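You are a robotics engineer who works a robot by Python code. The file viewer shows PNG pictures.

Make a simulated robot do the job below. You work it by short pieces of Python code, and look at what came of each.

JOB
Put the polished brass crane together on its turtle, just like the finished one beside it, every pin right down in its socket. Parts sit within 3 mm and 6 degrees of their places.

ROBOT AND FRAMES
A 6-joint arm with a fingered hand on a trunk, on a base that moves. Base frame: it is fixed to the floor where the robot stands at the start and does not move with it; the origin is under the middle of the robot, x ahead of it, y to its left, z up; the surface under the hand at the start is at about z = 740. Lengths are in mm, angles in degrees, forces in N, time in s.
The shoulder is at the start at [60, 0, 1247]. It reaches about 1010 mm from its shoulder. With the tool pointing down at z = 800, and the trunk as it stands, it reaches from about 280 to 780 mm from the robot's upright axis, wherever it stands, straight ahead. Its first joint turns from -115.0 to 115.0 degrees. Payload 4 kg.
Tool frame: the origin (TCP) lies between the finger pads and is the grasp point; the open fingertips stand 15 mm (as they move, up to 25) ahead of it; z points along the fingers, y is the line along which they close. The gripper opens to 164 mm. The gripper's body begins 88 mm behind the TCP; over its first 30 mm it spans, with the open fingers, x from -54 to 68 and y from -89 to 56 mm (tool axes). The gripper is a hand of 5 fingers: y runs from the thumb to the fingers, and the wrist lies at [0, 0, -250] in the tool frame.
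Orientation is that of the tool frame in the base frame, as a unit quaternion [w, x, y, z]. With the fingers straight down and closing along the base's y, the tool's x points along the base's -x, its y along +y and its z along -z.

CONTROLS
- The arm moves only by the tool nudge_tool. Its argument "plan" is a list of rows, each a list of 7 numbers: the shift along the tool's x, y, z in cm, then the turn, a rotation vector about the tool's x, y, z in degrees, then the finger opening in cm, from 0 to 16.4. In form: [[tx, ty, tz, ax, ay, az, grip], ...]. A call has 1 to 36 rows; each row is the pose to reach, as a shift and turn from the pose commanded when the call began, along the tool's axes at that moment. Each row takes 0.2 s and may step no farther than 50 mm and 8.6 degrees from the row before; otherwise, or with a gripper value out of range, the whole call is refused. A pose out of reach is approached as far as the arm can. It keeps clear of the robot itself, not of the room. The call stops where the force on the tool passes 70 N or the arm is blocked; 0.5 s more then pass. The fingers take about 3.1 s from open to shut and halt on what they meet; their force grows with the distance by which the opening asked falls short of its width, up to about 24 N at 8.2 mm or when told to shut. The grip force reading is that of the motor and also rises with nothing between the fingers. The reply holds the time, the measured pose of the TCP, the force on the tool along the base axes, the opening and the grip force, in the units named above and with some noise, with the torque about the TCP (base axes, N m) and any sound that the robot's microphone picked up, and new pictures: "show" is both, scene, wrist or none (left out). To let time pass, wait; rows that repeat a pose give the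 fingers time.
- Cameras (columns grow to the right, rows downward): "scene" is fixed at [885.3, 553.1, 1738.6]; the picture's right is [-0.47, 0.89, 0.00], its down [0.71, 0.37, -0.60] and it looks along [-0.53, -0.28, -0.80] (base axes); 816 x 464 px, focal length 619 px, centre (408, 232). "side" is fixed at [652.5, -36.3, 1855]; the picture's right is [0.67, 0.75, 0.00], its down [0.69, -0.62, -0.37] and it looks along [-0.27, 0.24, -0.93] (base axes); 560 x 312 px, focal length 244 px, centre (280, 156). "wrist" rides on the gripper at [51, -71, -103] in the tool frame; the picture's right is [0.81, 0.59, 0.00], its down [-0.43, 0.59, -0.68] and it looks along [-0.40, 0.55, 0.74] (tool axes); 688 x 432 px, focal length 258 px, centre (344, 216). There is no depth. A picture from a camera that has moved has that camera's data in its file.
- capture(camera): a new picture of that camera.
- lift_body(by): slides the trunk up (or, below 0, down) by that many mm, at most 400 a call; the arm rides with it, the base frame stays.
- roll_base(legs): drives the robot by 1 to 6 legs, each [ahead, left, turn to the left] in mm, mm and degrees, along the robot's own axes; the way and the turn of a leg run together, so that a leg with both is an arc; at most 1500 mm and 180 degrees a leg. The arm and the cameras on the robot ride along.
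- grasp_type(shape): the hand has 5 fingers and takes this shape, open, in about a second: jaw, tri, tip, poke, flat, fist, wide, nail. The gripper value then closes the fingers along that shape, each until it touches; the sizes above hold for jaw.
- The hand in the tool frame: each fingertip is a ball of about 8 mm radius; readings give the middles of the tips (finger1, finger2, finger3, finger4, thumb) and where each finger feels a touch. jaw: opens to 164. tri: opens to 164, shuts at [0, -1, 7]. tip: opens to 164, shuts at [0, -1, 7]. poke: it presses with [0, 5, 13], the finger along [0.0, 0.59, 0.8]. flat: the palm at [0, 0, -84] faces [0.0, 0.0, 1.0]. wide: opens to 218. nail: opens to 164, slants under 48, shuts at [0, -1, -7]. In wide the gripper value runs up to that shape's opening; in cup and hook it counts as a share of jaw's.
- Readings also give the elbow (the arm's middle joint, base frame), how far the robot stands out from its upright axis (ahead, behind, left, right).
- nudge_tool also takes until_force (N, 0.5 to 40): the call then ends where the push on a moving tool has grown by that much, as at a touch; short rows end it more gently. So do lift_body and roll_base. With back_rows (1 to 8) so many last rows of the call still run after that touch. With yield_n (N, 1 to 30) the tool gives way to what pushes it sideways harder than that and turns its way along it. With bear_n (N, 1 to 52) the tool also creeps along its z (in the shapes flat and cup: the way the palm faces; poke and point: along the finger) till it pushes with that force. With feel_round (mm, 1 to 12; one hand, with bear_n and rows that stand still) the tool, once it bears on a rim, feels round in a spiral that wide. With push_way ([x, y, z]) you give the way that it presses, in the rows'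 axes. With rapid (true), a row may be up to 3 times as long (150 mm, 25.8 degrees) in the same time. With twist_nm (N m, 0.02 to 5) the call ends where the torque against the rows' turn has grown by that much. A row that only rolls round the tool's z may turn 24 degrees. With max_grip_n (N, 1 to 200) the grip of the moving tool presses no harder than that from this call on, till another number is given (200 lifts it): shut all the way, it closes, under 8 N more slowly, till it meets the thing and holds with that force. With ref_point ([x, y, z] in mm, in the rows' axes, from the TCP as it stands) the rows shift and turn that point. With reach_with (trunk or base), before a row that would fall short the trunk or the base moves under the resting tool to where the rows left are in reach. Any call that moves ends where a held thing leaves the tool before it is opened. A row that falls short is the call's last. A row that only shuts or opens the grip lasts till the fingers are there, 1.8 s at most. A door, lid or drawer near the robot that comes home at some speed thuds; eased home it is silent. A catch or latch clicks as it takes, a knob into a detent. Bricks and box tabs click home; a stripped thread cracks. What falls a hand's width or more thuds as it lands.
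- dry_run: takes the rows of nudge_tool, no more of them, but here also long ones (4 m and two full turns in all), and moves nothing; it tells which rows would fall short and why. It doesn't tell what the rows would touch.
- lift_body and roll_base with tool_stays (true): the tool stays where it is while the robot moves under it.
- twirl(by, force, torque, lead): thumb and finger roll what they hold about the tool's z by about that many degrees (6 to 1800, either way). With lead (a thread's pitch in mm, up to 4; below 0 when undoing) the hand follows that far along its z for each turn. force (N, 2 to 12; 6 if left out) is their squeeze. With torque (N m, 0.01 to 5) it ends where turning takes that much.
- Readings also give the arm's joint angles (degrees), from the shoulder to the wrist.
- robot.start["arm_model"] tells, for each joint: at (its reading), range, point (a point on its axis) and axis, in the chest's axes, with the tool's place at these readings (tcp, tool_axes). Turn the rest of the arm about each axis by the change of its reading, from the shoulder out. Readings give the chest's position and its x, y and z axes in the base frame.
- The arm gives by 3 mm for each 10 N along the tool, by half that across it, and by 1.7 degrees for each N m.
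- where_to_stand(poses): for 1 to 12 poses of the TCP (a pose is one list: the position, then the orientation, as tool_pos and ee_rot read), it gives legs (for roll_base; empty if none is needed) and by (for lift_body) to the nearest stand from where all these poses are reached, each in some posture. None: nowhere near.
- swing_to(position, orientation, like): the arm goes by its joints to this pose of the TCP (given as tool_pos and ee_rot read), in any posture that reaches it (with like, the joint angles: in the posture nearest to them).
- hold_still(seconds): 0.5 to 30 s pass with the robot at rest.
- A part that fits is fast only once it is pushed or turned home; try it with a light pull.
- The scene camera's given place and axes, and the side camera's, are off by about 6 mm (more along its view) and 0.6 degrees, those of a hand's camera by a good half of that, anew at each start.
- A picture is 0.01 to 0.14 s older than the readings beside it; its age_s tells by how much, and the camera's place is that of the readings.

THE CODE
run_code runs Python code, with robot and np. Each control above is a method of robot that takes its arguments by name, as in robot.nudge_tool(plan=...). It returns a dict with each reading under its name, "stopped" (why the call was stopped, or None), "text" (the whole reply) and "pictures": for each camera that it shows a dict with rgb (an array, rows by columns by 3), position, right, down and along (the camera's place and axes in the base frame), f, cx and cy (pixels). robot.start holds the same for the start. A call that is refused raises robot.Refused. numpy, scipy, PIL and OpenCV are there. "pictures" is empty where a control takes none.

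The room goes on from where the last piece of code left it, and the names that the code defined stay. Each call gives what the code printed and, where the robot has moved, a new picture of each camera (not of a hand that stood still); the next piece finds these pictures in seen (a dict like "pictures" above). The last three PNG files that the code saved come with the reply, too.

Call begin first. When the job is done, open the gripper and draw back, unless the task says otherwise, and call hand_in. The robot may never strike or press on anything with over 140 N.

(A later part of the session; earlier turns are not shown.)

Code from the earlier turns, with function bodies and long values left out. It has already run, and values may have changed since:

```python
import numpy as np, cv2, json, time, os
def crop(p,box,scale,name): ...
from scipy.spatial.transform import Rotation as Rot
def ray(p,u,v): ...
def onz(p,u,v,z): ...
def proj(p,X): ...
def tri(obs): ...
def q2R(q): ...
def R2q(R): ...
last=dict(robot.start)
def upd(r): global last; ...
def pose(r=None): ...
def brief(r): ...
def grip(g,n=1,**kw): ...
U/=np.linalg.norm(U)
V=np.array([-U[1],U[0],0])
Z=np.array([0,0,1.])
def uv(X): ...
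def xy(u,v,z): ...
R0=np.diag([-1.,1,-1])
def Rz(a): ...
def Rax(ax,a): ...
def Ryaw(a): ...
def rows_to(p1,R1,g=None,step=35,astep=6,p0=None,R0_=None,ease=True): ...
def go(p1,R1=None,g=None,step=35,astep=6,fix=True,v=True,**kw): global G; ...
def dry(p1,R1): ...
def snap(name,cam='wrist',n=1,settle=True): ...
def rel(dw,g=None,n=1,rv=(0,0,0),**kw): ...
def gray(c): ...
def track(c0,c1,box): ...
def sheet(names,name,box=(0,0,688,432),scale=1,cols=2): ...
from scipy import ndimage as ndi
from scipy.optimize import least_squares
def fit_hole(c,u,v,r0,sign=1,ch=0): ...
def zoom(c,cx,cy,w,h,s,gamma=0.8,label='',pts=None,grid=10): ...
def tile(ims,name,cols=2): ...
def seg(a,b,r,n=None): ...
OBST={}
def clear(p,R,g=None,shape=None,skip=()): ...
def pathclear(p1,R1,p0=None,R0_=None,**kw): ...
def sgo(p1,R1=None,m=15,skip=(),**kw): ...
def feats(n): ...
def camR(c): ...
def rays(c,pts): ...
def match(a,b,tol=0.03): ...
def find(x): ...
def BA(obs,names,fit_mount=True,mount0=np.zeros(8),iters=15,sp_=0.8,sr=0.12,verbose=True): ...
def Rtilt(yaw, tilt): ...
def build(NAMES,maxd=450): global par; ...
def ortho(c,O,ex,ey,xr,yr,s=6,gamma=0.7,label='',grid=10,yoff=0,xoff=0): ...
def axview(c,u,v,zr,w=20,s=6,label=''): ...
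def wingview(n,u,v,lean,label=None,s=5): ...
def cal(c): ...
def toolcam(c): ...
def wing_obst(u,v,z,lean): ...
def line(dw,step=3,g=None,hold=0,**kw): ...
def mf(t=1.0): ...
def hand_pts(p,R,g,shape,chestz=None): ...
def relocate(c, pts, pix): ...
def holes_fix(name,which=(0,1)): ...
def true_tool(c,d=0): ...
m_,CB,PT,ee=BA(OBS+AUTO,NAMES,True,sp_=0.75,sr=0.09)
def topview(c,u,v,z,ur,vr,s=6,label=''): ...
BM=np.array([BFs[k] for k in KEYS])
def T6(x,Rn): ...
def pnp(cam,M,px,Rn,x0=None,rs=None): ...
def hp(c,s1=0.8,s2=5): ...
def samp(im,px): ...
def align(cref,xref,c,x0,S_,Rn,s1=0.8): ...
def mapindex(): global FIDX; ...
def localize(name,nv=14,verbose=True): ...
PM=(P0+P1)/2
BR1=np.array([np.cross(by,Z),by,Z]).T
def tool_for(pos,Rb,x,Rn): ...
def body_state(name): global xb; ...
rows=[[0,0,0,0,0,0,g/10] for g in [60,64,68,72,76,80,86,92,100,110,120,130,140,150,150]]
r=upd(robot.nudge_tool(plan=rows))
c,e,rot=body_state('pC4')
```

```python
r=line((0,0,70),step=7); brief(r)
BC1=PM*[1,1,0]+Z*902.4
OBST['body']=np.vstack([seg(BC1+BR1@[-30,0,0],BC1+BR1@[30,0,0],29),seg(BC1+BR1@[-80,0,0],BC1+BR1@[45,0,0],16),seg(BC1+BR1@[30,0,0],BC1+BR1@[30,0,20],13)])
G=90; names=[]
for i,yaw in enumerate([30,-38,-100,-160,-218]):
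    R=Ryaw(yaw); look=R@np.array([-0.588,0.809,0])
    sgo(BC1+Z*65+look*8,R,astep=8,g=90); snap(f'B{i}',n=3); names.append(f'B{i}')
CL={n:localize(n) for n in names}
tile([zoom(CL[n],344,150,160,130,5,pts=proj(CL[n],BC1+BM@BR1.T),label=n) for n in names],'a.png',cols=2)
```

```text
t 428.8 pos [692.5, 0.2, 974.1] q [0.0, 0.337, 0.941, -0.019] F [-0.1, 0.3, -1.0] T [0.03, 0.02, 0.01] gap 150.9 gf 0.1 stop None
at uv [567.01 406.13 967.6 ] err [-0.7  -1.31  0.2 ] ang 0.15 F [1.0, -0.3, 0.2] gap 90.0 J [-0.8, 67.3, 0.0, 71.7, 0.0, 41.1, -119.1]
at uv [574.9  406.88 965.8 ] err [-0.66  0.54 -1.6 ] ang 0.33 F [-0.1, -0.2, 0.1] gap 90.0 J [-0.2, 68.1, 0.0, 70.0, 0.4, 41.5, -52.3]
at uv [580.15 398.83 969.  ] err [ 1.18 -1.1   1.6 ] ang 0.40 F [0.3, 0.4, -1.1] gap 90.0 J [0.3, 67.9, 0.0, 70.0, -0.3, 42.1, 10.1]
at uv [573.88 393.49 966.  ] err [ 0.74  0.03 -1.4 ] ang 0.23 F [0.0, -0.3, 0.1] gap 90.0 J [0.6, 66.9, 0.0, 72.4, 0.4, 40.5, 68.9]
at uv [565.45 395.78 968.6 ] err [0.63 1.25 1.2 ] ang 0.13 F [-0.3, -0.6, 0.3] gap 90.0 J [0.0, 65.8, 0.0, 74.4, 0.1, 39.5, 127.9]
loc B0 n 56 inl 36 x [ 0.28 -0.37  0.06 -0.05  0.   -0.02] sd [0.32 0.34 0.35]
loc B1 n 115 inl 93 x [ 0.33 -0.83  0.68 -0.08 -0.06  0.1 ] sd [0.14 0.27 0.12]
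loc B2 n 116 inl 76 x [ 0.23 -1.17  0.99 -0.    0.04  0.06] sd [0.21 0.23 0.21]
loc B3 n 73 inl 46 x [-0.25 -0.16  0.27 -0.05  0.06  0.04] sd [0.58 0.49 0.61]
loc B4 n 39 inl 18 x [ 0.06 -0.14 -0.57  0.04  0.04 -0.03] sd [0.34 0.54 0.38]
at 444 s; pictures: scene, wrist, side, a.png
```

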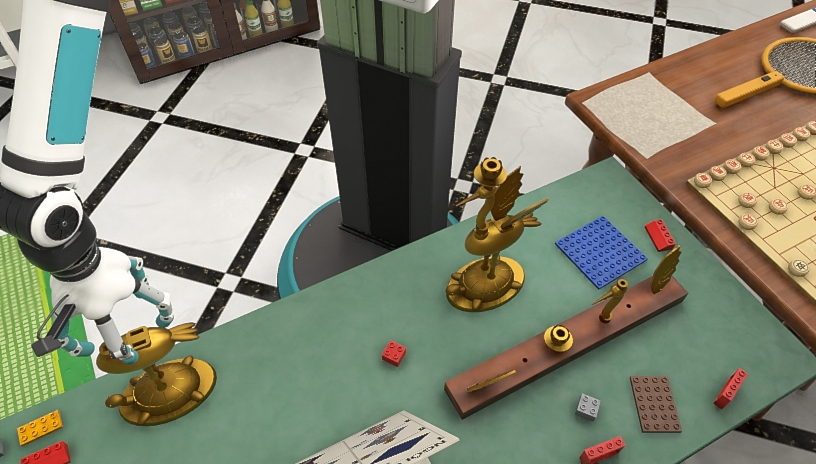

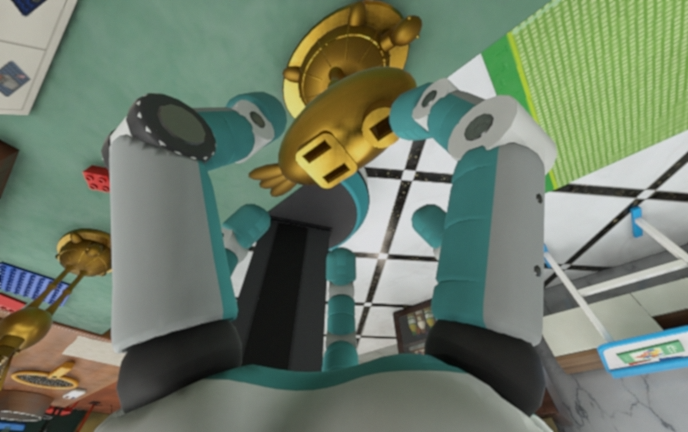

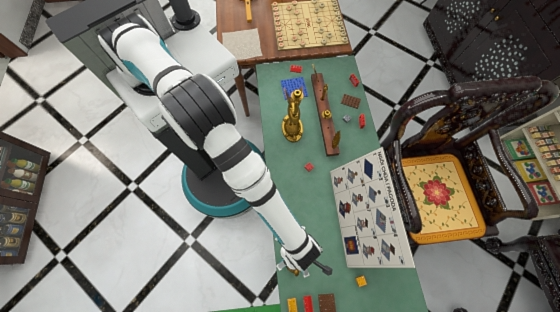

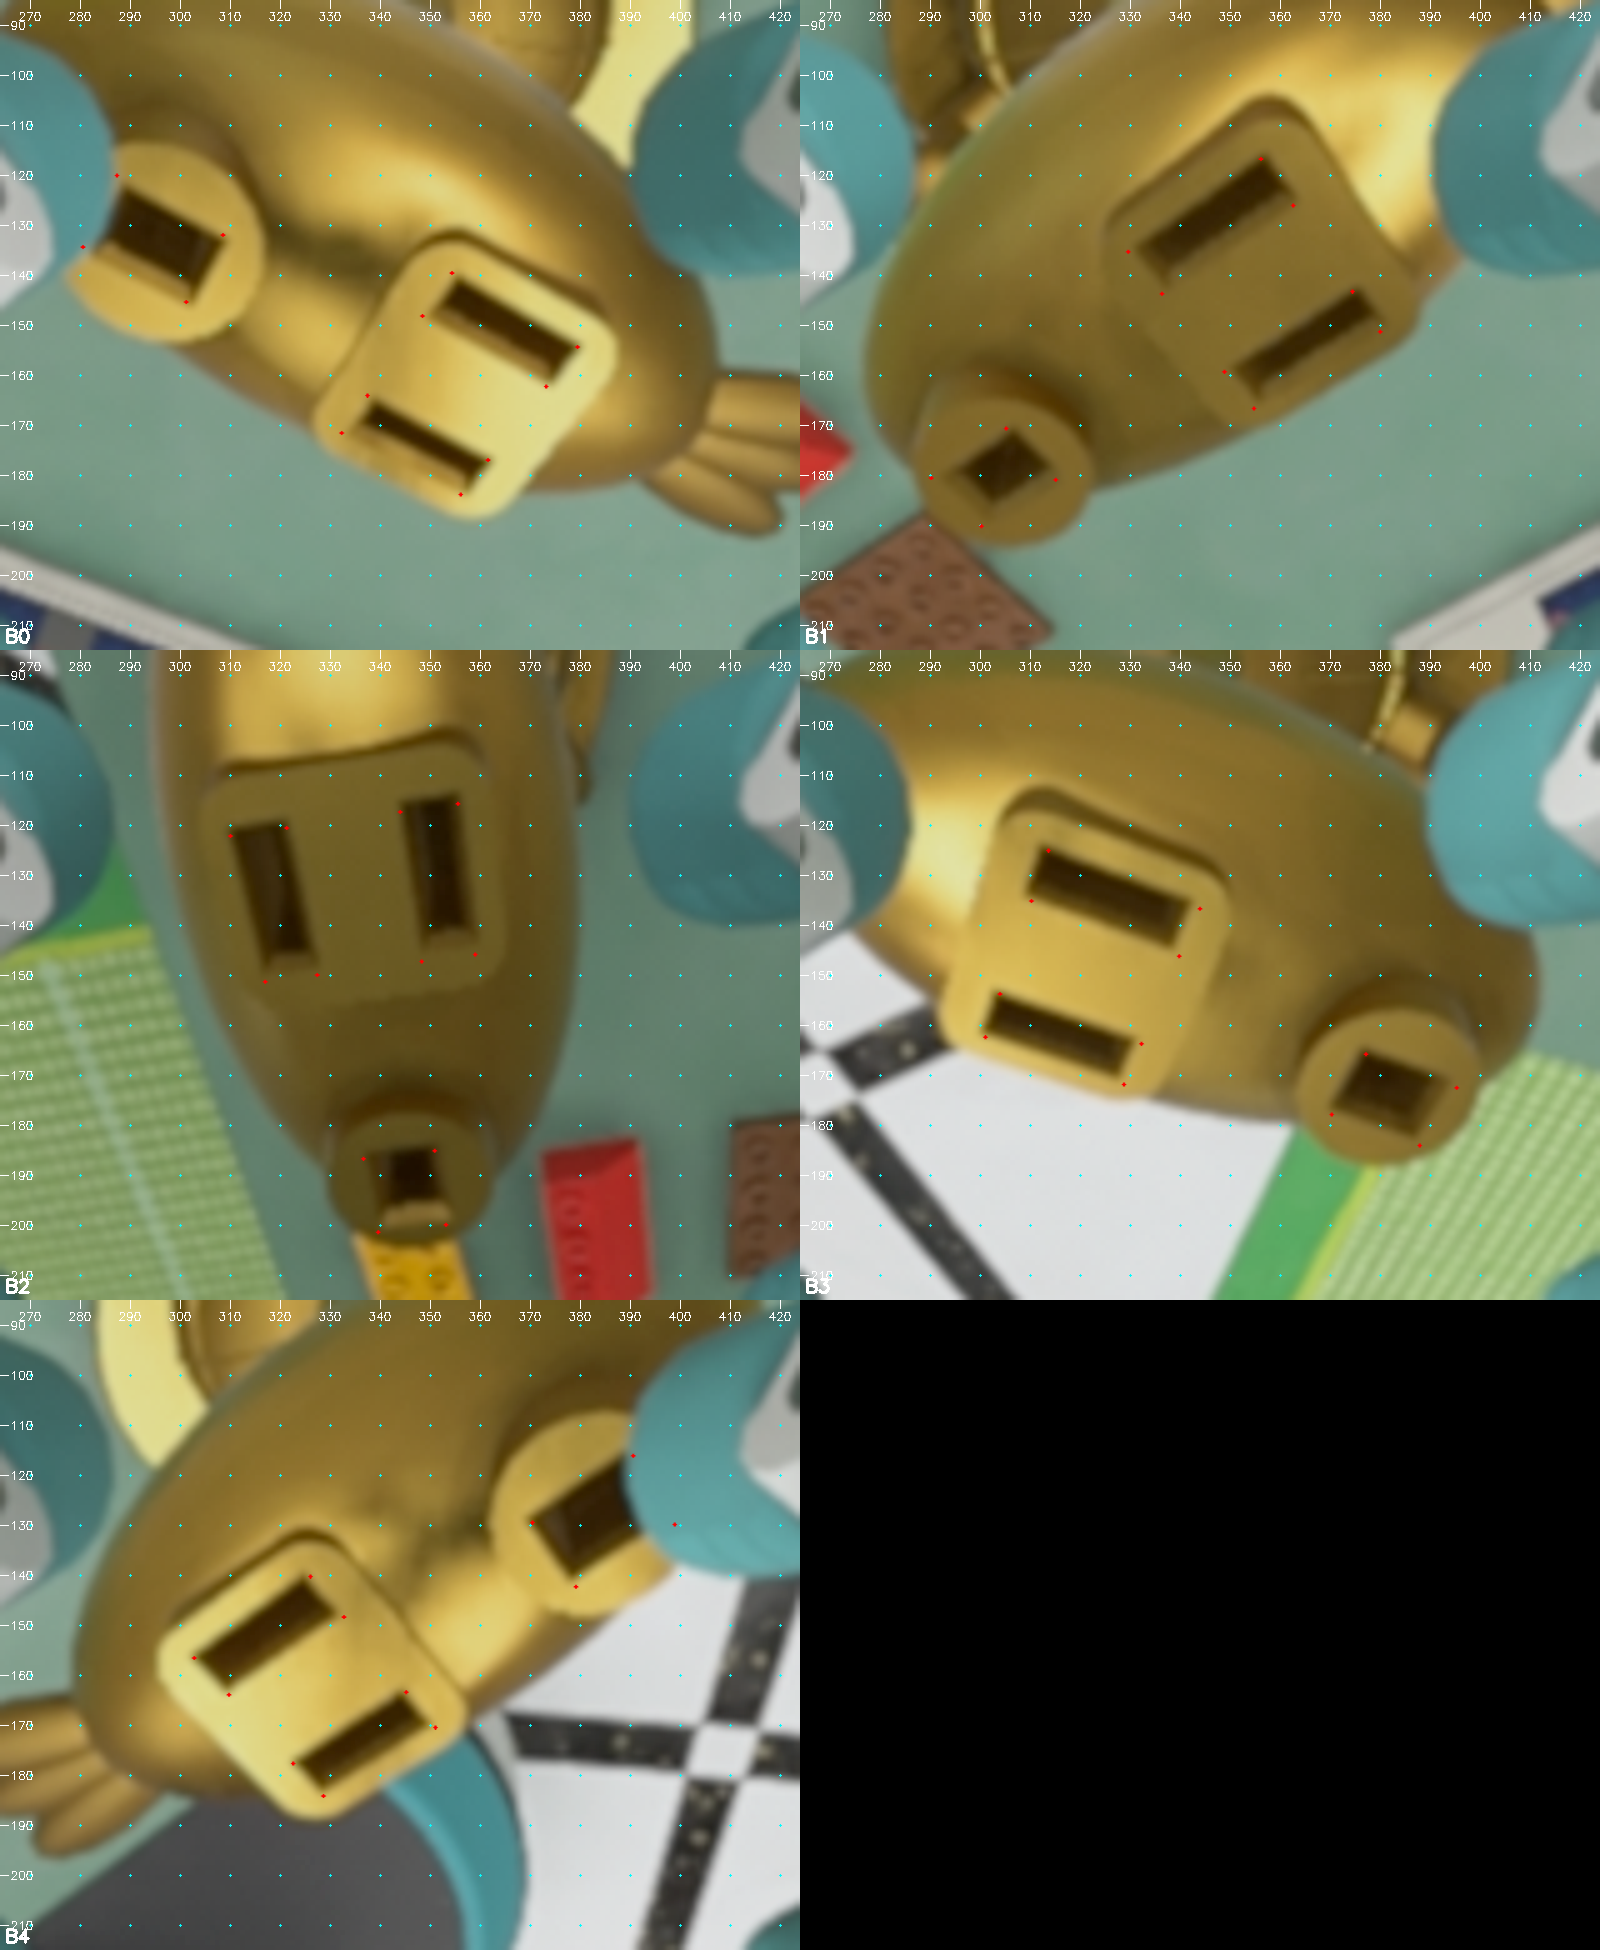

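```python
def planeview(c,u,v,lean,label='',s=7,off=0):
    ey=Z*np.cos(np.radians(lean))+V*np.sin(np.radians(lean)); n=np.cross(U,ey)
    if (c['position']-xy(u,v,772))@n<0: n=-n
    return ortho(c,xy(u,v,772)+n*off,U,ey,(-60,22),(-10,92),s,label=label)
tile([planeview(CB[n],119.2,645.5,18,n,s=5,off=1.5) for n in ['q7','q8','q9','r1']]+[planeview(CB[n],-276,641.5,-18,n,s=5,off=1.5) for n in ['r6','r3','r7','q0']],'a.png',cols=4)
print(uv(CB['r9']['position']),uv(CB['r2']['position']))
def armq(p,R,H):
    w=p+R@[0,0,-250]; sh=np.array([61,1,H]); d=w-sh; D=np.linalg.norm(d); l1,l2=355,406
    if D>760: return D,None
    x=(D*D+l1*l1-l2*l2)/(2*D); h=np.sqrt(l1*l1-x*x); e=d/D; up=Z-e*e[2]; up/=np.linalg.norm(up); el=sh+e*x+up*h; f=(w-el)/l2
    return round(D),round(np.degrees(np.arccos(f@R[:,2])),1)
def wing_frame(O,lean,Rb=None):
    Rb=np.array([U,V,Z]).T if Rb is None else Rb
    return np.array(O),Rb@Rax([1,0,0],-lean)   # axes: forward, normal(+v side), up along the plate
WA=wing_frame(xy(119.2,645.5,772),18); WB=wing_frame(xy(-276,641.5,772),-18)
def wing_grasp(W,gx=-14,gs=45):
    O,R=W; Rt=R@R0; return O+R@[gx,0,gs+7],Rt
p,R=wing_grasp(WA); print(uv(p))
for H in [1397,1330,1300,1270,1240,1200]: print(H,armq(p,R,H),armq(p+Z*40,R,H),armq(p-R[:,2]*60,R,H))
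print(clear(p,R,30,'tri')); p,R=wing_grasp(WB); print(clear(p,R,30,'tri'),armq(p,R,1397))
```

```text
[-291.21  545.05 1038.64] [  93.2  800.8 1035.4]
[105.2  661.57 821.45]
1397 (np.float64(782.0216826251271), None) (np.float64(765.5948259552999), None) (np.float64(776.3250481819391), None)
1330 (756, np.float64(80.5)) (742, np.float64(77.9)) (755, np.float64(84.6))
1300 (745, np.float64(78.2)) (733, np.float64(77.6)) (747, np.float64(83.3))
1270 (736, np.float64(77.6)) (726, np.float64(78.0)) (740, np.float64(83.3))
1240 (728, np.float64(77.8)) (719, np.float64(78.9)) (734, np.float64(84.0))
1200 (719, np.float64(78.9)) (712, np.float64(80.6)) (729, np.float64(85.7))
{'ref': 49, 'card': 27, 'neck': 83, 'cup': 34, 'wingA': 5, 'wingB': 246, 'rack': 31, 'leg0': 409, 'turtle': 371, 'leg1': 398, 'body': 333, 'table': 59}
{'ref': 130, 'card': 403, 'neck': 42, 'cup': 108, 'wingA': 244, 'wingB': 7, 'rack': 31, 'leg0': 736, 'turtle': 712, 'leg1': 745, 'body': 671, 'table': 58} (701, np.float64(26.6))
at 444 s; pictures: a.png
```

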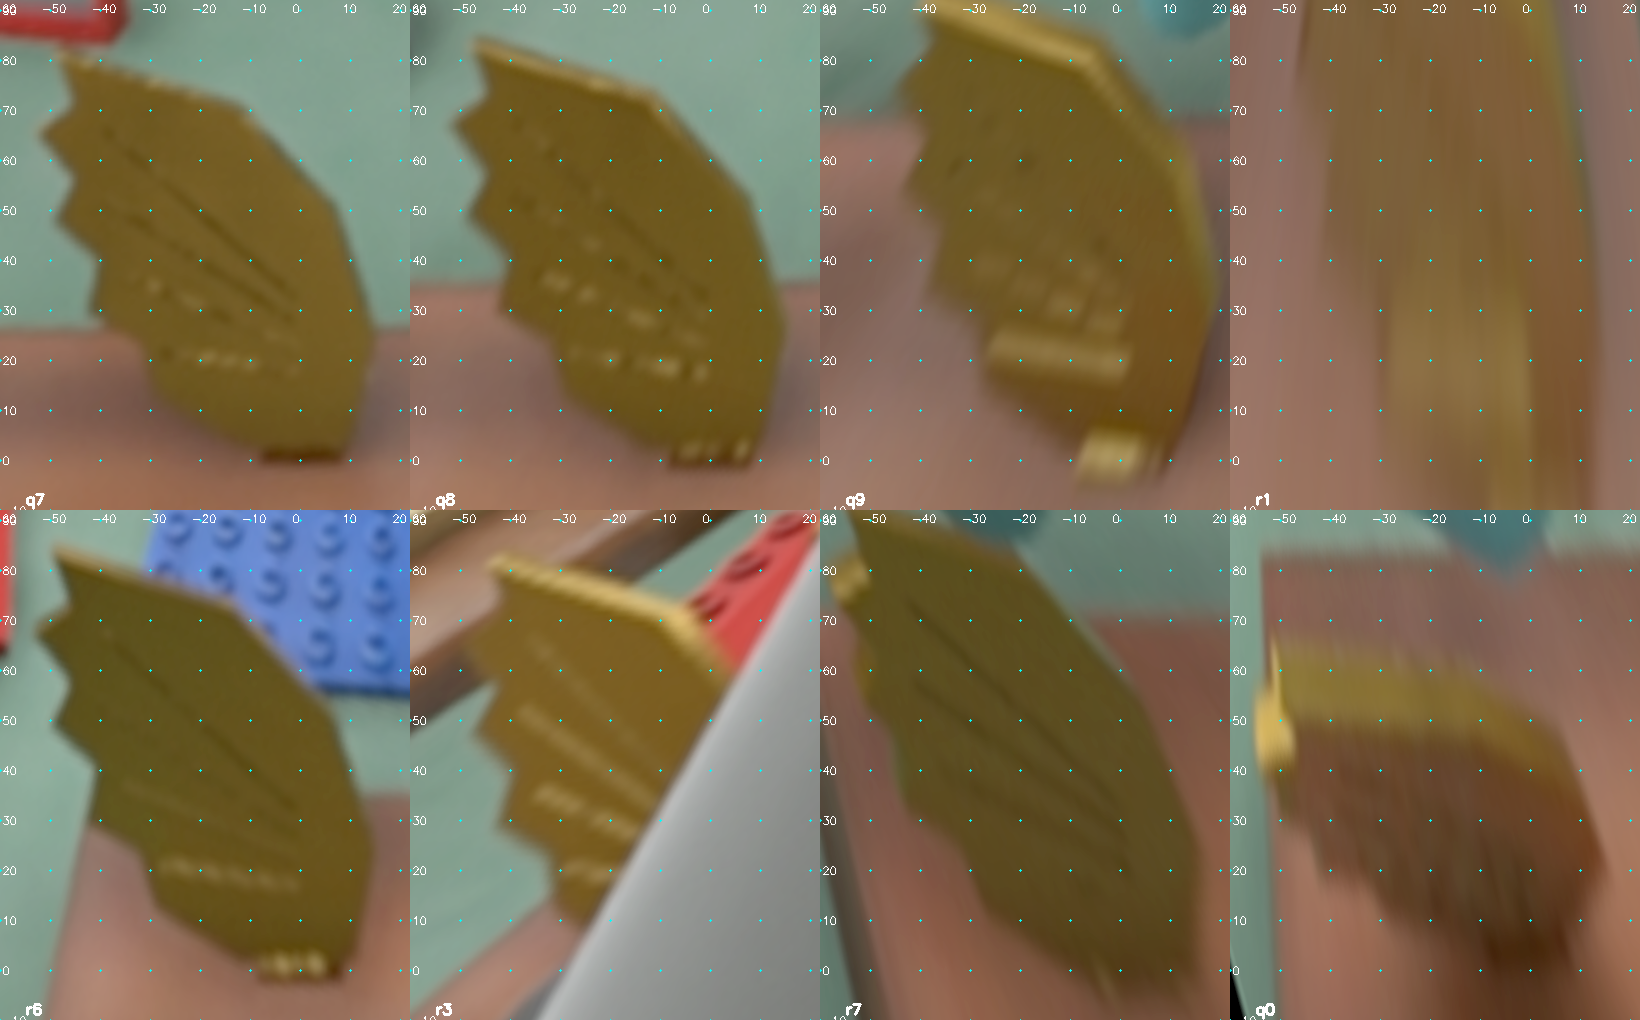

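```python
WP=np.array([(8.3,1),(14.8,24),(6.8,50.5),(-13.2,70.5),(-49.5,80.5),(-46.7,70),(-53.2,64),(-46.5,55.5),(-50.2,46.5),(-41.2,39),(-43.2,27.5),(-31.7,22),(-29.2,11.5),(-9.2,1.5)])
WT=3.0
def brassmap(c):
    a=ndi.gaussian_filter(c['rgb'].astype(float),(0.6,0.6,0)); return (a[...,1]-a[...,2]*1.0)/(a[...,1]+a[...,2]+20)*(a[...,0]>a[...,1]*0.8)
def wing_samples(cam,O,R,P_,t,sel=None):
    cl=R.T@(cam['position']-O); sg=np.sign(cl[1]); out=[]
    for i in range(len(P_)-1):
        a,b=P_[i],P_[i+1]; d=b-a; L=np.linalg.norm(d); nrm=np.array([d[1],-d[0]])/L
        vis=(np.array([cl[0],cl[2]])-a)@nrm>0; side=-sg if vis else sg
        for f in np.linspace(0.25,0.75,max(2,int(L/3))): out.append((i,f,side))
    return np.array(out)
def wing_pts(S_,O,R,P_,t,df=0):
    i=S_[:,0].astype(int); q=P_[i]+(P_[i+1]-P_[i])*(S_[:,1:2]+df); return O+np.c_[q[:,0],S_[:,2]*t/2,q[:,1]]@R.T
def find_edges(cam,bm,p0,p1,rad=3,thr=0.035):
    tg=p1-p0; tg/=np.linalg.norm(tg,axis=1,keepdims=True); n=np.c_[tg[:,1],-tg[:,0]]
    rs=np.arange(-rad,rad+0.01,0.1); Q=p0[:,None]+rs[None,:,None]*n[:,None]
    pr=ndi.map_coordinates(bm,[Q[...,1]-0.5,Q[...,0]-0.5],order=3,mode='nearest'); g=np.abs(np.gradient(pr,axis=1))*10; k=g.argmax(1)
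    ok=(g.max(1)>thr)&(k>0)&(k<len(rs)-1); return Q[np.arange(len(k)),k],n,ok
def WFrom(x,W): return W[0]+x[:3],Rot.from_rotvec(x[3:6],degrees=True).as_matrix()@W[1]
WA=wing_frame(xy(119.2,645.5,772),20.5); WB=wing_frame(xy(-276,641.5,772),-20.5)
VW=[(0,'q7'),(0,'q8'),(0,'q9'),(0,'r1'),(0,'r2'),(0,'r0'),(1,'r6'),(1,'r7'),(1,'q0'),(1,'r9'),(1,'q6'),(1,'gB3')]
CB['gB3']=localize('gB3')
BMs={n:brassmap(CB[n]) for _,n in VW}; x=np.zeros(12+28+1)
def unpack(x): return [WFrom(x[:6],WA),WFrom(x[6:12],WB)],WP+x[12:40].reshape(-1,2),WT+x[40]
for it,rad in enumerate([4,3,2,1.5,1.5]):
    Ws,P_,t=unpack(x); data=[]
    for w,n in VW:
        S_=wing_samples(CB[n],*Ws[w],P_,t); q,nn,ok=find_edges(CB[n],BMs[n],proj(CB[n],wing_pts(S_,*Ws[w],P_,t)),proj(CB[n],wing_pts(S_,*Ws[w],P_,t,0.01)),rad); data.append((w,n,S_[ok],q[ok],nn[ok]))
    def f(x):
        Ws,P_,t=unpack(x); return np.concatenate([((proj(CB[n],wing_pts(S_,*Ws[w],P_,t))-q)*nn).sum(1)/0.3 for w,n,S_,q,nn in data]+[x[12:40]/0.7,x[40:]/0.5])
    s=least_squares(f,x,loss='cauchy'); x=s.x
Ws,P_,t=unpack(x); print('t',t,'res',np.median(np.abs(s.fun))*0.3,[len(d[2]) for d in data]); print(P_.T)
for O,R in Ws: print(uv(O),uv(R.T).round(3),'lean',np.degrees(np.arcsin(R[:,2]@V)))
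def wzoom(c,O,R,label,s=5,w=120):
    pp=proj(c,wing_pts(wing_samples(c,O,R,P_,t),O,R,P_,t)); m=(pp.max(0)+pp.min(0))/2; return zoom(c,m[0],m[1],w,w,s,pts=pp,label=label,grid=0)
tile([wzoom(CB[n],*Ws[w],n,s=4) for w,n in VW],'a.png',cols=4)
```

```text
loc gB3 n 21 inl 18 x [-0.23  0.03  0.12  0.02  0.03  0.01] sd [0.63 0.6  0.67]
t 3.2747787240596953 res 0.1997844630507269 [63, 55, 19, 54, 55, 54, 63, 44, 50, 49, 52, 29]
[[  8.37  12.8    4.17 -14.34 -49.7  -46.7  -53.24 -46.02 -49.42 -40.94 -42.77 -32.81 -29.36  -9.07]
 [  0.99  23.64  46.96  65.98  77.13  69.7   63.6   55.24  46.8   39.27  29.14  23.64  13.23   1.75]]
[120.56 644.11 773.05] [[ 1.    0.01  0.01]
 [-0.    0.91 -0.41]
 [-0.01  0.41  0.91]] lean 24.285000729371685
[-274.55  643.18  772.88] [[ 1.    0.01  0.03]
 [-0.02  0.92  0.4 ]
 [-0.02 -0.4   0.92]] lean -23.65283122784928
at 444 s; pictures: a.png
```

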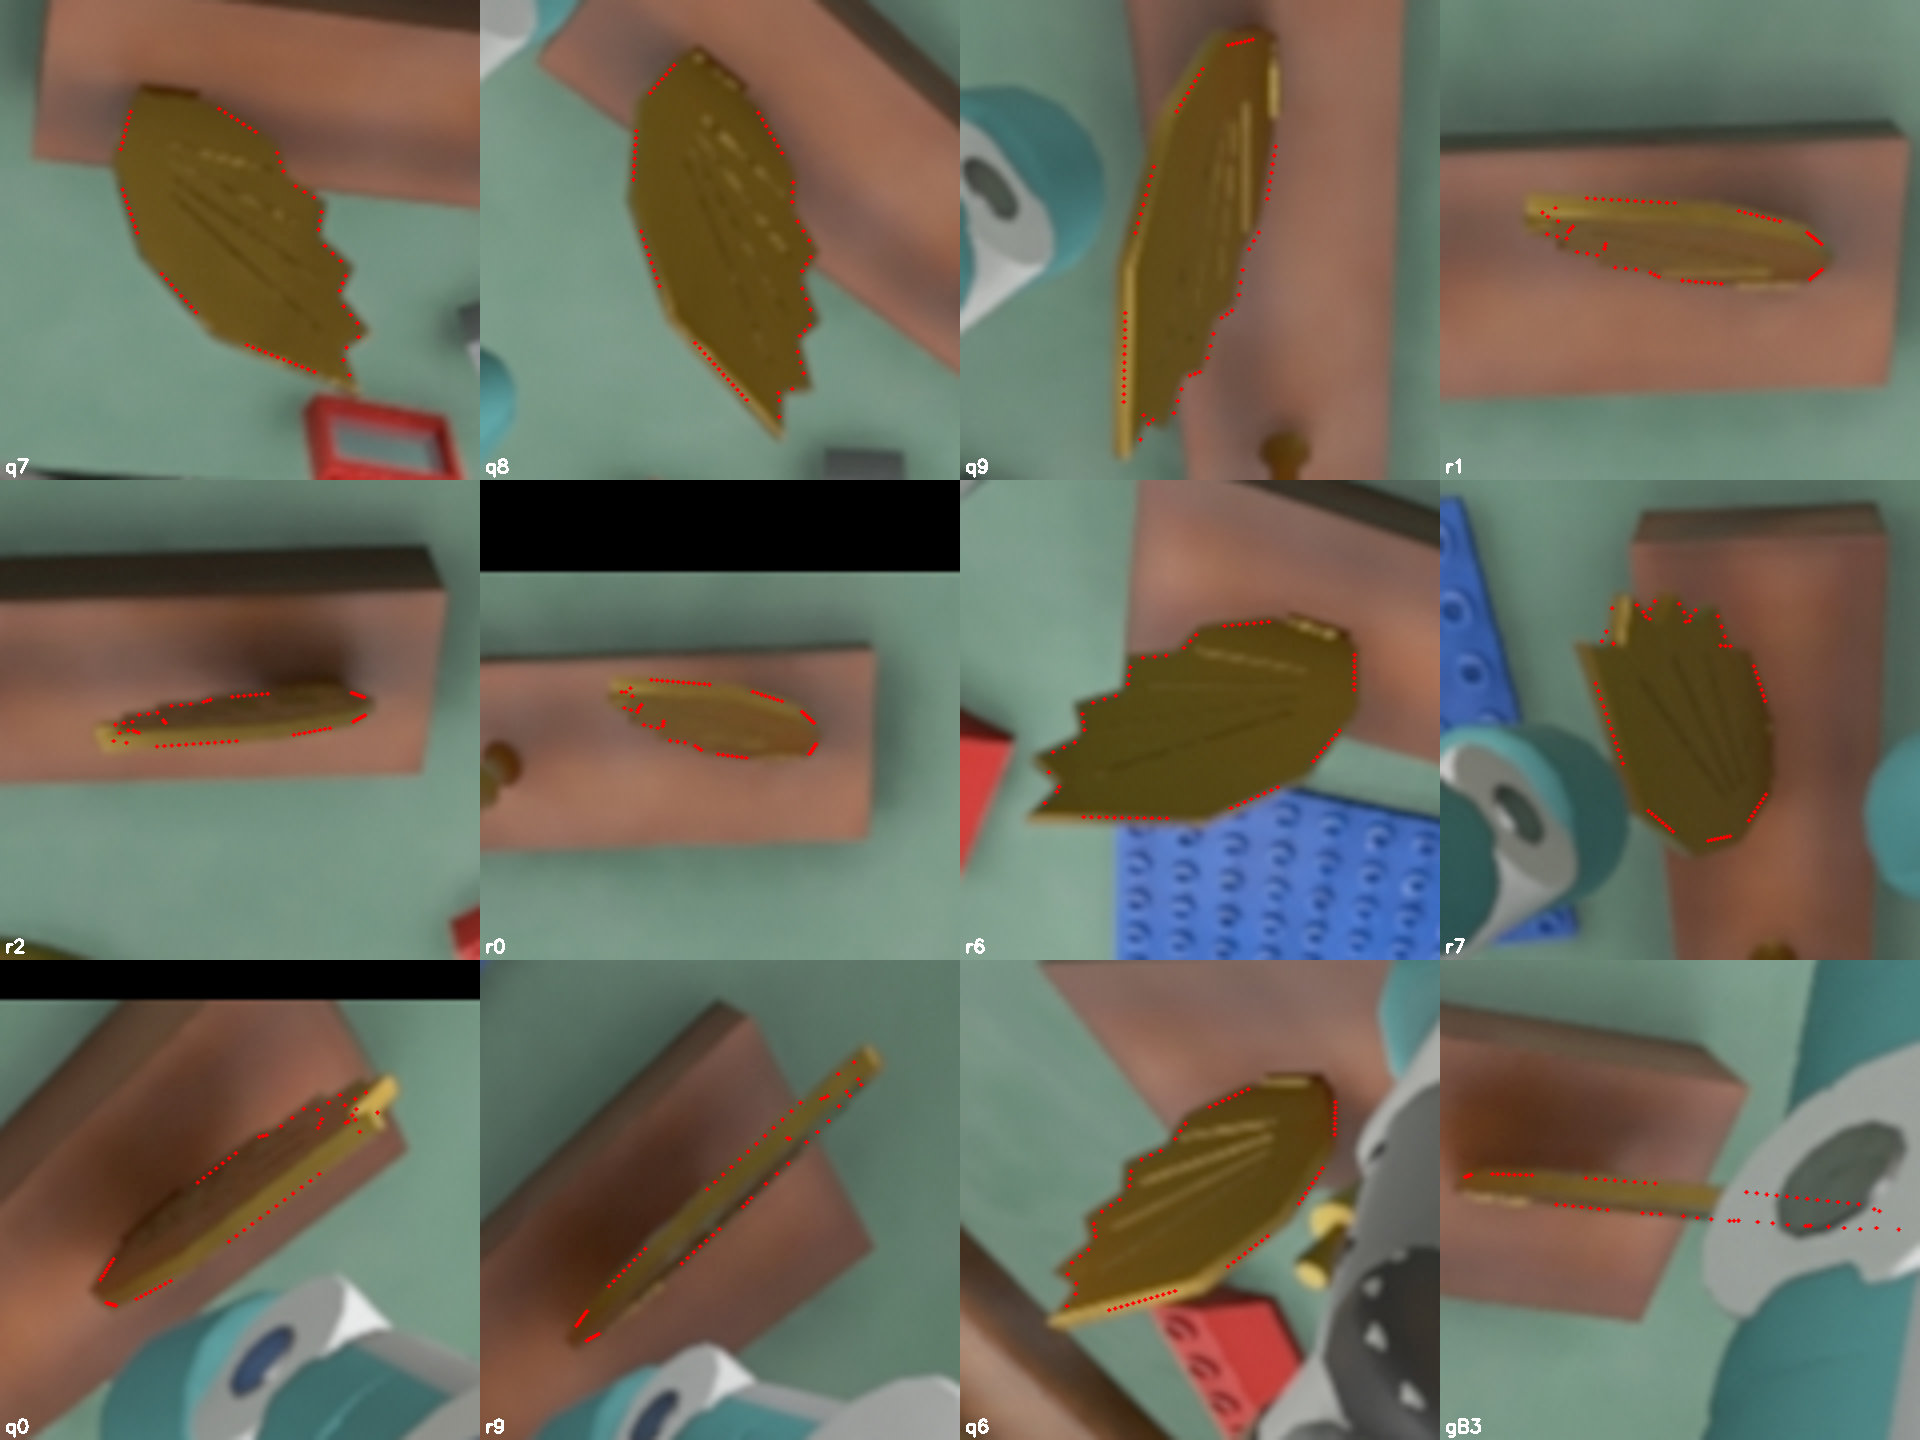

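```python
def brassmap(c):
    a=ndi.gaussian_filter(c['rgb'].astype(float),(0.6,0.6,0)); return np.clip((a[...,1]-a[...,2])/(a[...,1]+a[...,2]+20),0.1,0.42)
WA=wing_frame(xy(119.5,644.3,773),24); WB=wing_frame(xy(-275.5,643,773),-24); WP[:,1]-=1
VW=[(0,'q7'),(0,'q8'),(0,'q9'),(0,'r1'),(0,'r2'),(0,'r0'),(1,'r6'),(1,'r7'),(1,'q0'),(1,'r9'),(1,'q6')]
BMs={n:brassmap(CB[n]) for _,n in VW}; x=np.zeros(41)
for it,rad in enumerate([3,2,2,1.5,1.5]):
    Ws,P_,t=unpack(x); data=[]
    for w,n in VW:
        S_=wing_samples(CB[n],*Ws[w],P_,t); q,nn,ok=find_edges(CB[n],BMs[n],proj(CB[n],wing_pts(S_,*Ws[w],P_,t)),proj(CB[n],wing_pts(S_,*Ws[w],P_,t,0.01)),rad); data.append((w,n,S_[ok],q[ok],nn[ok]))
    def f(x):
        Ws,P_,t=unpack(x); return np.concatenate([((proj(CB[n],wing_pts(S_,*Ws[w],P_,t))-q)*nn).sum(1)/0.3 for w,n,S_,q,nn in data]+[x[12:40]/1.0,x[40:]/0.5])
    s=least_squares(f,x,loss='cauchy'); x=s.x
Ws,P_,t=unpack(x); print('t',t,'res',np.median(np.abs(s.fun))*0.3); print(P_.T)
for O,R in Ws: print(uv(O),uv(R.T).round(3).tolist(),'lean',np.degrees(np.arcsin(R[:,2]@V)))
WPf,WTf=P_.copy(),t; WAf,WBf=Ws
tile([wzoom(CB[n],*Ws[w],n,s=4) for w,n in VW[:3]+VW[6:]],'a.png',cols=4)
OBST['wingA']=wing_obst(119.5,644.3,773,24); OBST['wingB']=wing_obst(-275.5,643,773,-24)
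sgo(BC1+Z*170,Ryaw(-218),m=10); sgo(BC1+Z*200-U*60,Ryaw(-120),astep=8); sgo(xy(400,470,1120),Ryaw(-35),astep=8)
r=upd(robot.grasp_type(shape='tri')); G=34; grip(34,3,max_grip_n=200)
sgo(xy(260,580,1140),m=30); sgo(xy(60,660,1140),m=25); sgo(xy(-230,640,1130),m=25)
p,R=wing_grasp(WBf); sgo(p-R[:,2]*150,R,m=25); sgo(p-R[:,2]*60,R,m=10,step=20)
c=cal(snap('gWB0',n=2))
tile([wzoom(c,*WBf,'',s=7,w=160)],'b.png',cols=1)
```

```text
t 3.369041628499902 res 0.21048740769656654
[[  8.22  12.69   4.57 -13.41 -49.95 -46.46 -53.44 -45.91 -49.24 -40.9  -42.58 -32.78 -29.09  -9.05]
 [  0.01  22.6   44.93  63.87  76.32  68.48  62.56  54.28  45.64  38.19  27.85  22.54  11.97   0.78]]
[120.54 644.59 774.03] [[1.0, 0.009, 0.011], [-0.004, 0.912, -0.411], [-0.013, 0.411, 0.911]] lean 24.275416414581418
[-274.75  642.69  773.91] [[1.0, 0.013, 0.027], [-0.023, 0.916, 0.401], [-0.019, -0.402, 0.915]] lean -23.69948262228109
at uv [ 570.64  399.52 1071.8 ] err [-0.66 -0.86 -0.6 ] ang 0.14 F [-0.2, 0.1, 0.0] gap 90.0 J [0.0, 54.6, 0.0, 78.2, 0.1, 47.0, 127.9]
at uv [ 509.13  400.14 1103.3 ] err [-1.55  0.52  0.9 ] ang 0.34 F [0.2, 0.4, -0.5] gap 90.0 J [-3.6, 45.0, 0.0, 91.2, -0.3, 43.6, 34.1]
at uv [ 400.22  470.97 1119.8 ] err [ 0.74  0.67 -0.2 ] ang 0.34 F [0.7, 0.5, -0.6] gap 90.0 J [-16.2, 39.9, 0.0, 97.7, -0.1, 42.4, -39.1]
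at uv [ 260.54  580.32 1139.5 ] err [ 0.63 -0.05 -0.5 ] ang 0.16 F [-0.8, -0.8, -0.4] gap 34.2 J [-33.9, 40.9, 0.0, 92.1, -0.1, 47.0, -21.2]
at uv [  58.71  659.73 1141.3 ] err [-1.21  0.51  1.3 ] ang 0.16 F [0.1, 0.8, 0.3] gap 34.2 J [-54.2, 46.1, 0.0, 82.5, 0.0, 51.5, -1.1]
at uv [-228.94  640.38 1129.6 ] err [ 1.08 -0.3  -0.4 ] ang 0.23 F [0.0, 0.1, -0.1] gap 34.2 J [-79.7, 53.4, 0.0, 70.7, 0.0, 55.8, 24.4]
at uv [-293.63  562.34  958.6 ] err [-0.19  1.38  0.15] ang 0.43 F [0.1, 0.4, 0.0] gap 34.2 J [-94.2, 61.5, 0.0, 91.7, -63.1, 17.7, 97.6]
at uv [-289.15  596.3   874.2 ] err [ 0.77 -1.99 -1.86] ang 0.42 F [-0.1, 0.5, 0.0] gap 34.2 J [-91.8, 75.7, 0.0, 76.9, -60.9, 17.3, 93.0]
at 468 s; pictures: scene, wrist, side, a.png, b.png
```

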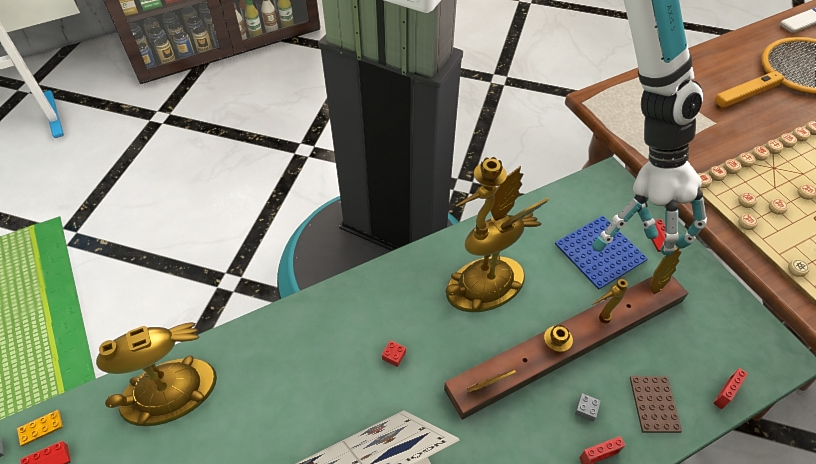

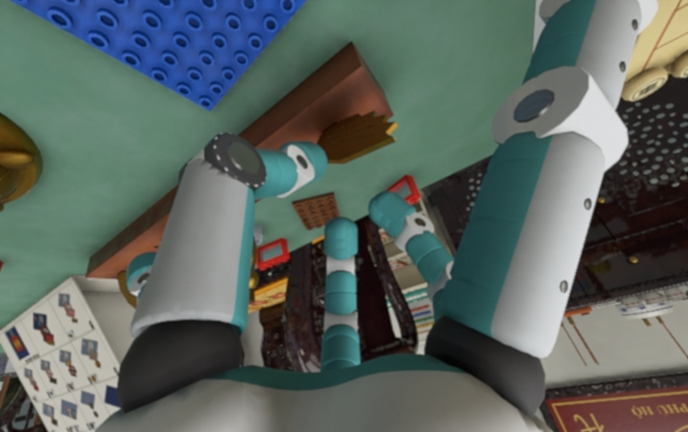

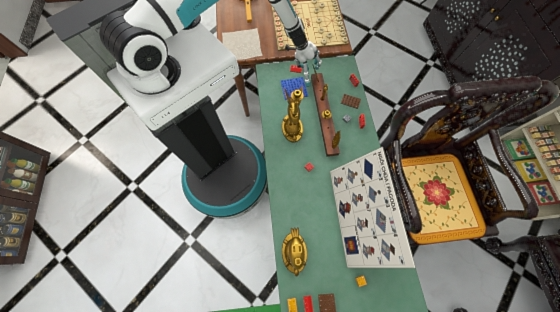

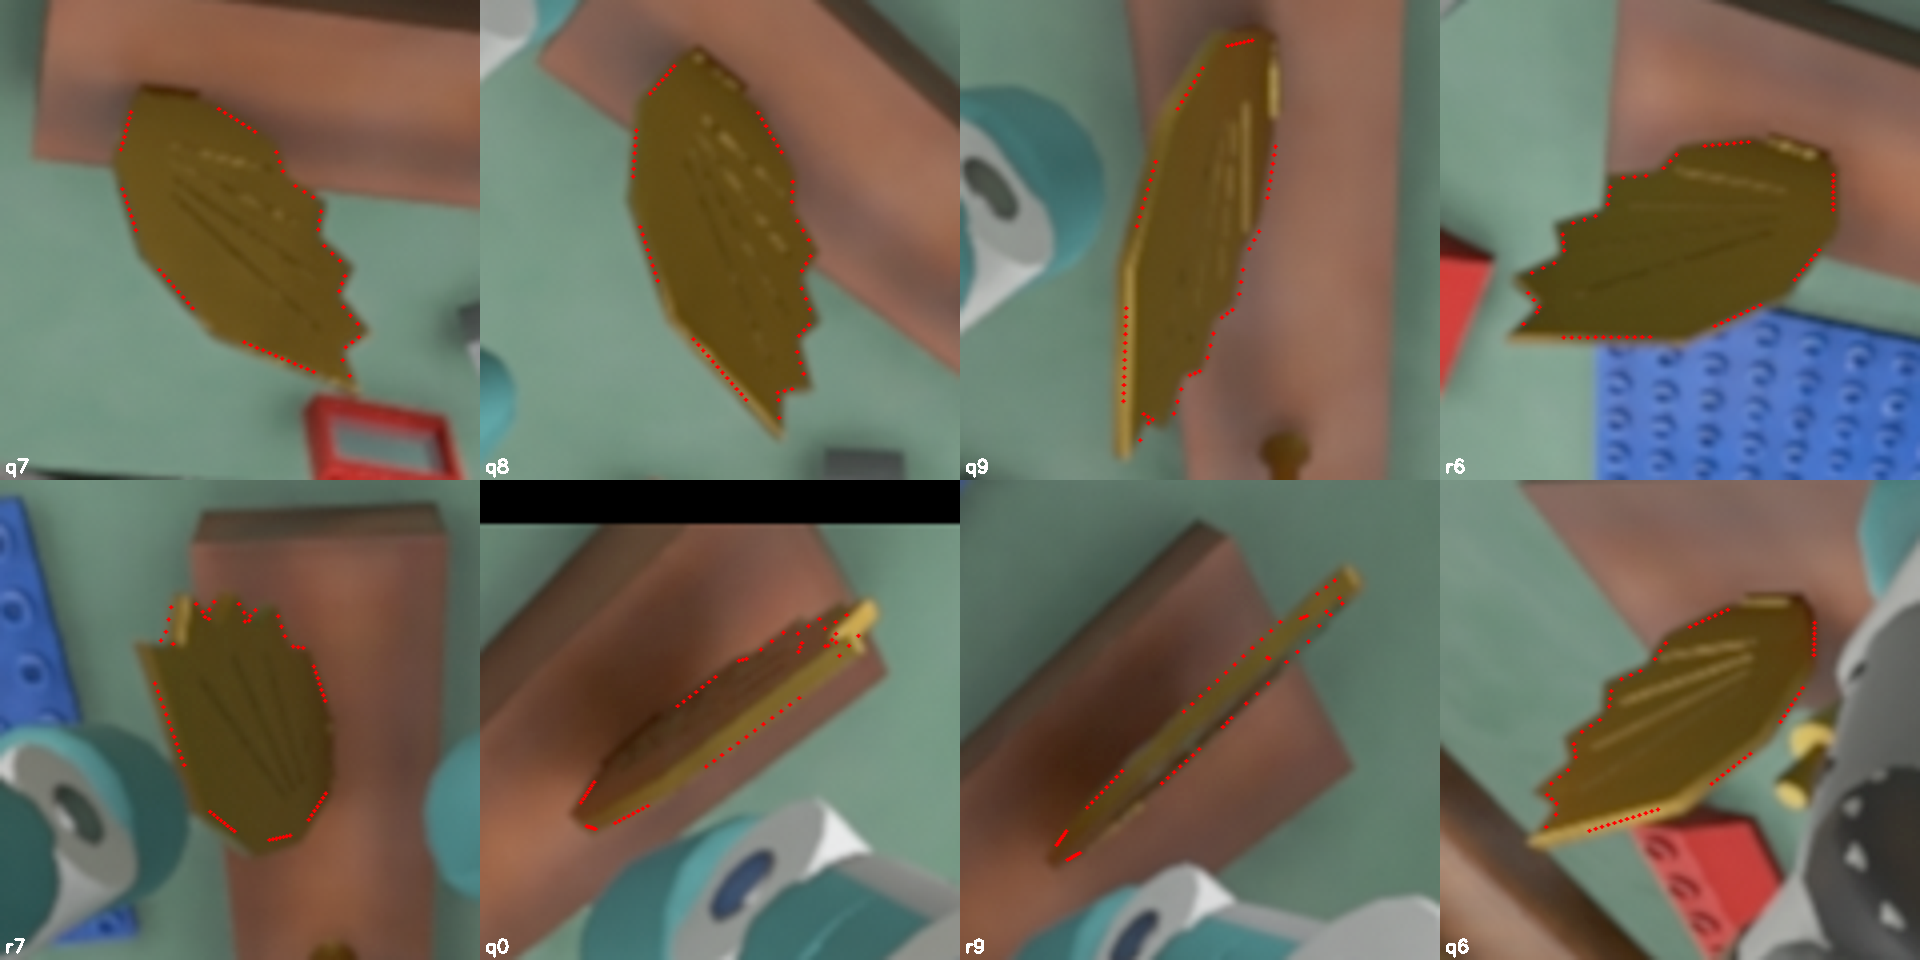

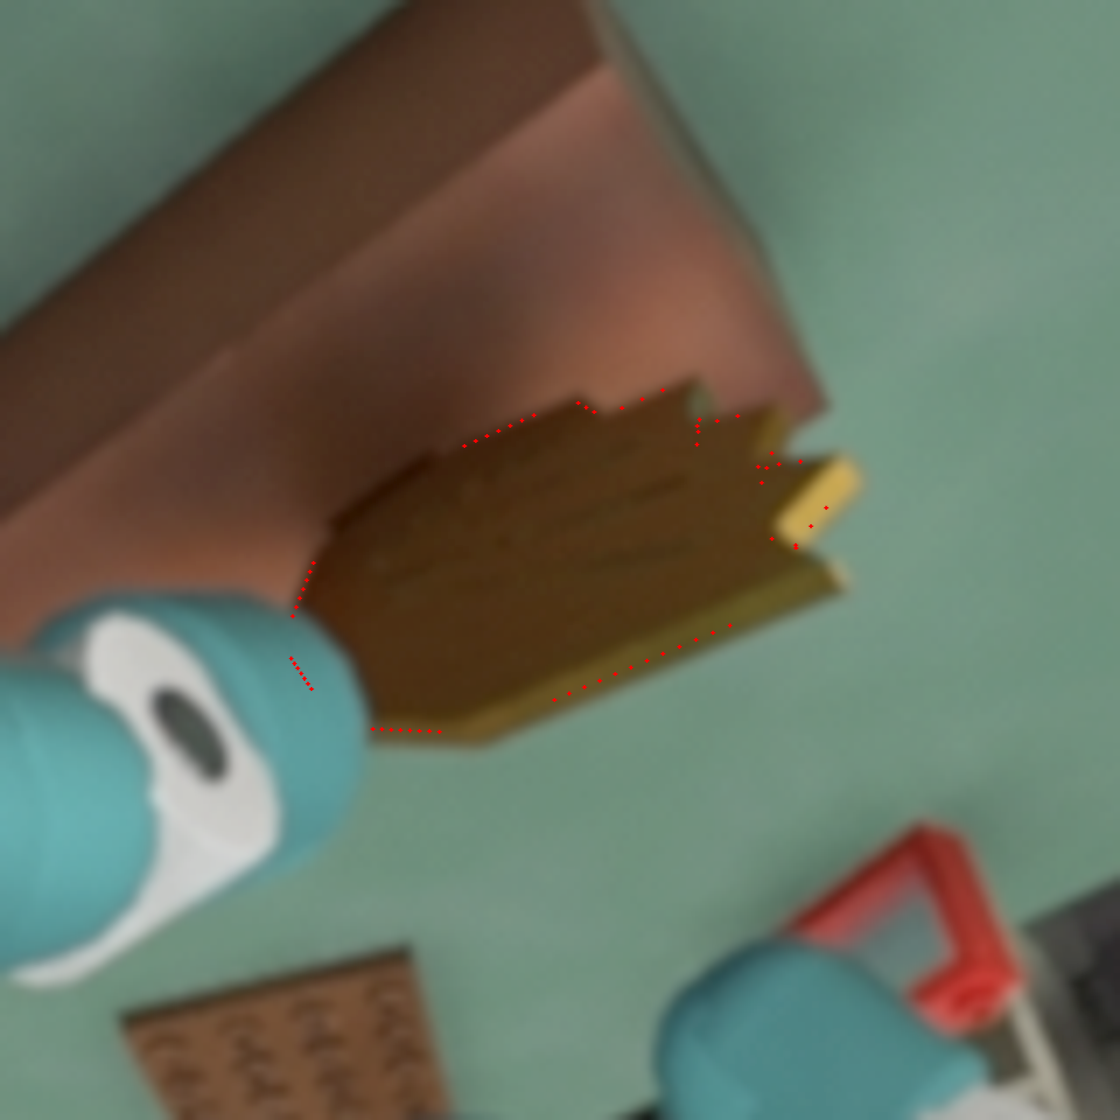

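```python
ims=[]
for w,n in [(0,'q7'),(0,'q9'),(1,'r6')]:
    W_=[WA,WB][w]; S_=wing_samples(CB[n],*W_,WP,3.3); p0=proj(CB[n],wing_pts(S_,*W_,WP,3.3))
    q,nn,ok=find_edges(CB[n],BMs[n],p0,proj(CB[n],wing_pts(S_,*W_,WP,3.3,0.01)),3); m=(p0.max(0)+p0.min(0))/2
    ims.append(zoom(CB[n],m[0],m[1],110,110,6,pts=q[ok],grid=0)); 
    cc=dict(CB[n]); cc['rgb']=np.repeat((BMs[n]*550).clip(0,255).astype(np.uint8)[...,None],3,2); ims.append(zoom(cc,m[0],m[1],110,110,6,pts=p0,grid=0))
tile(ims[0::2]+ims[1::2],'a.png',cols=3)
```

```text
at 468 s; pictures: a.png
```

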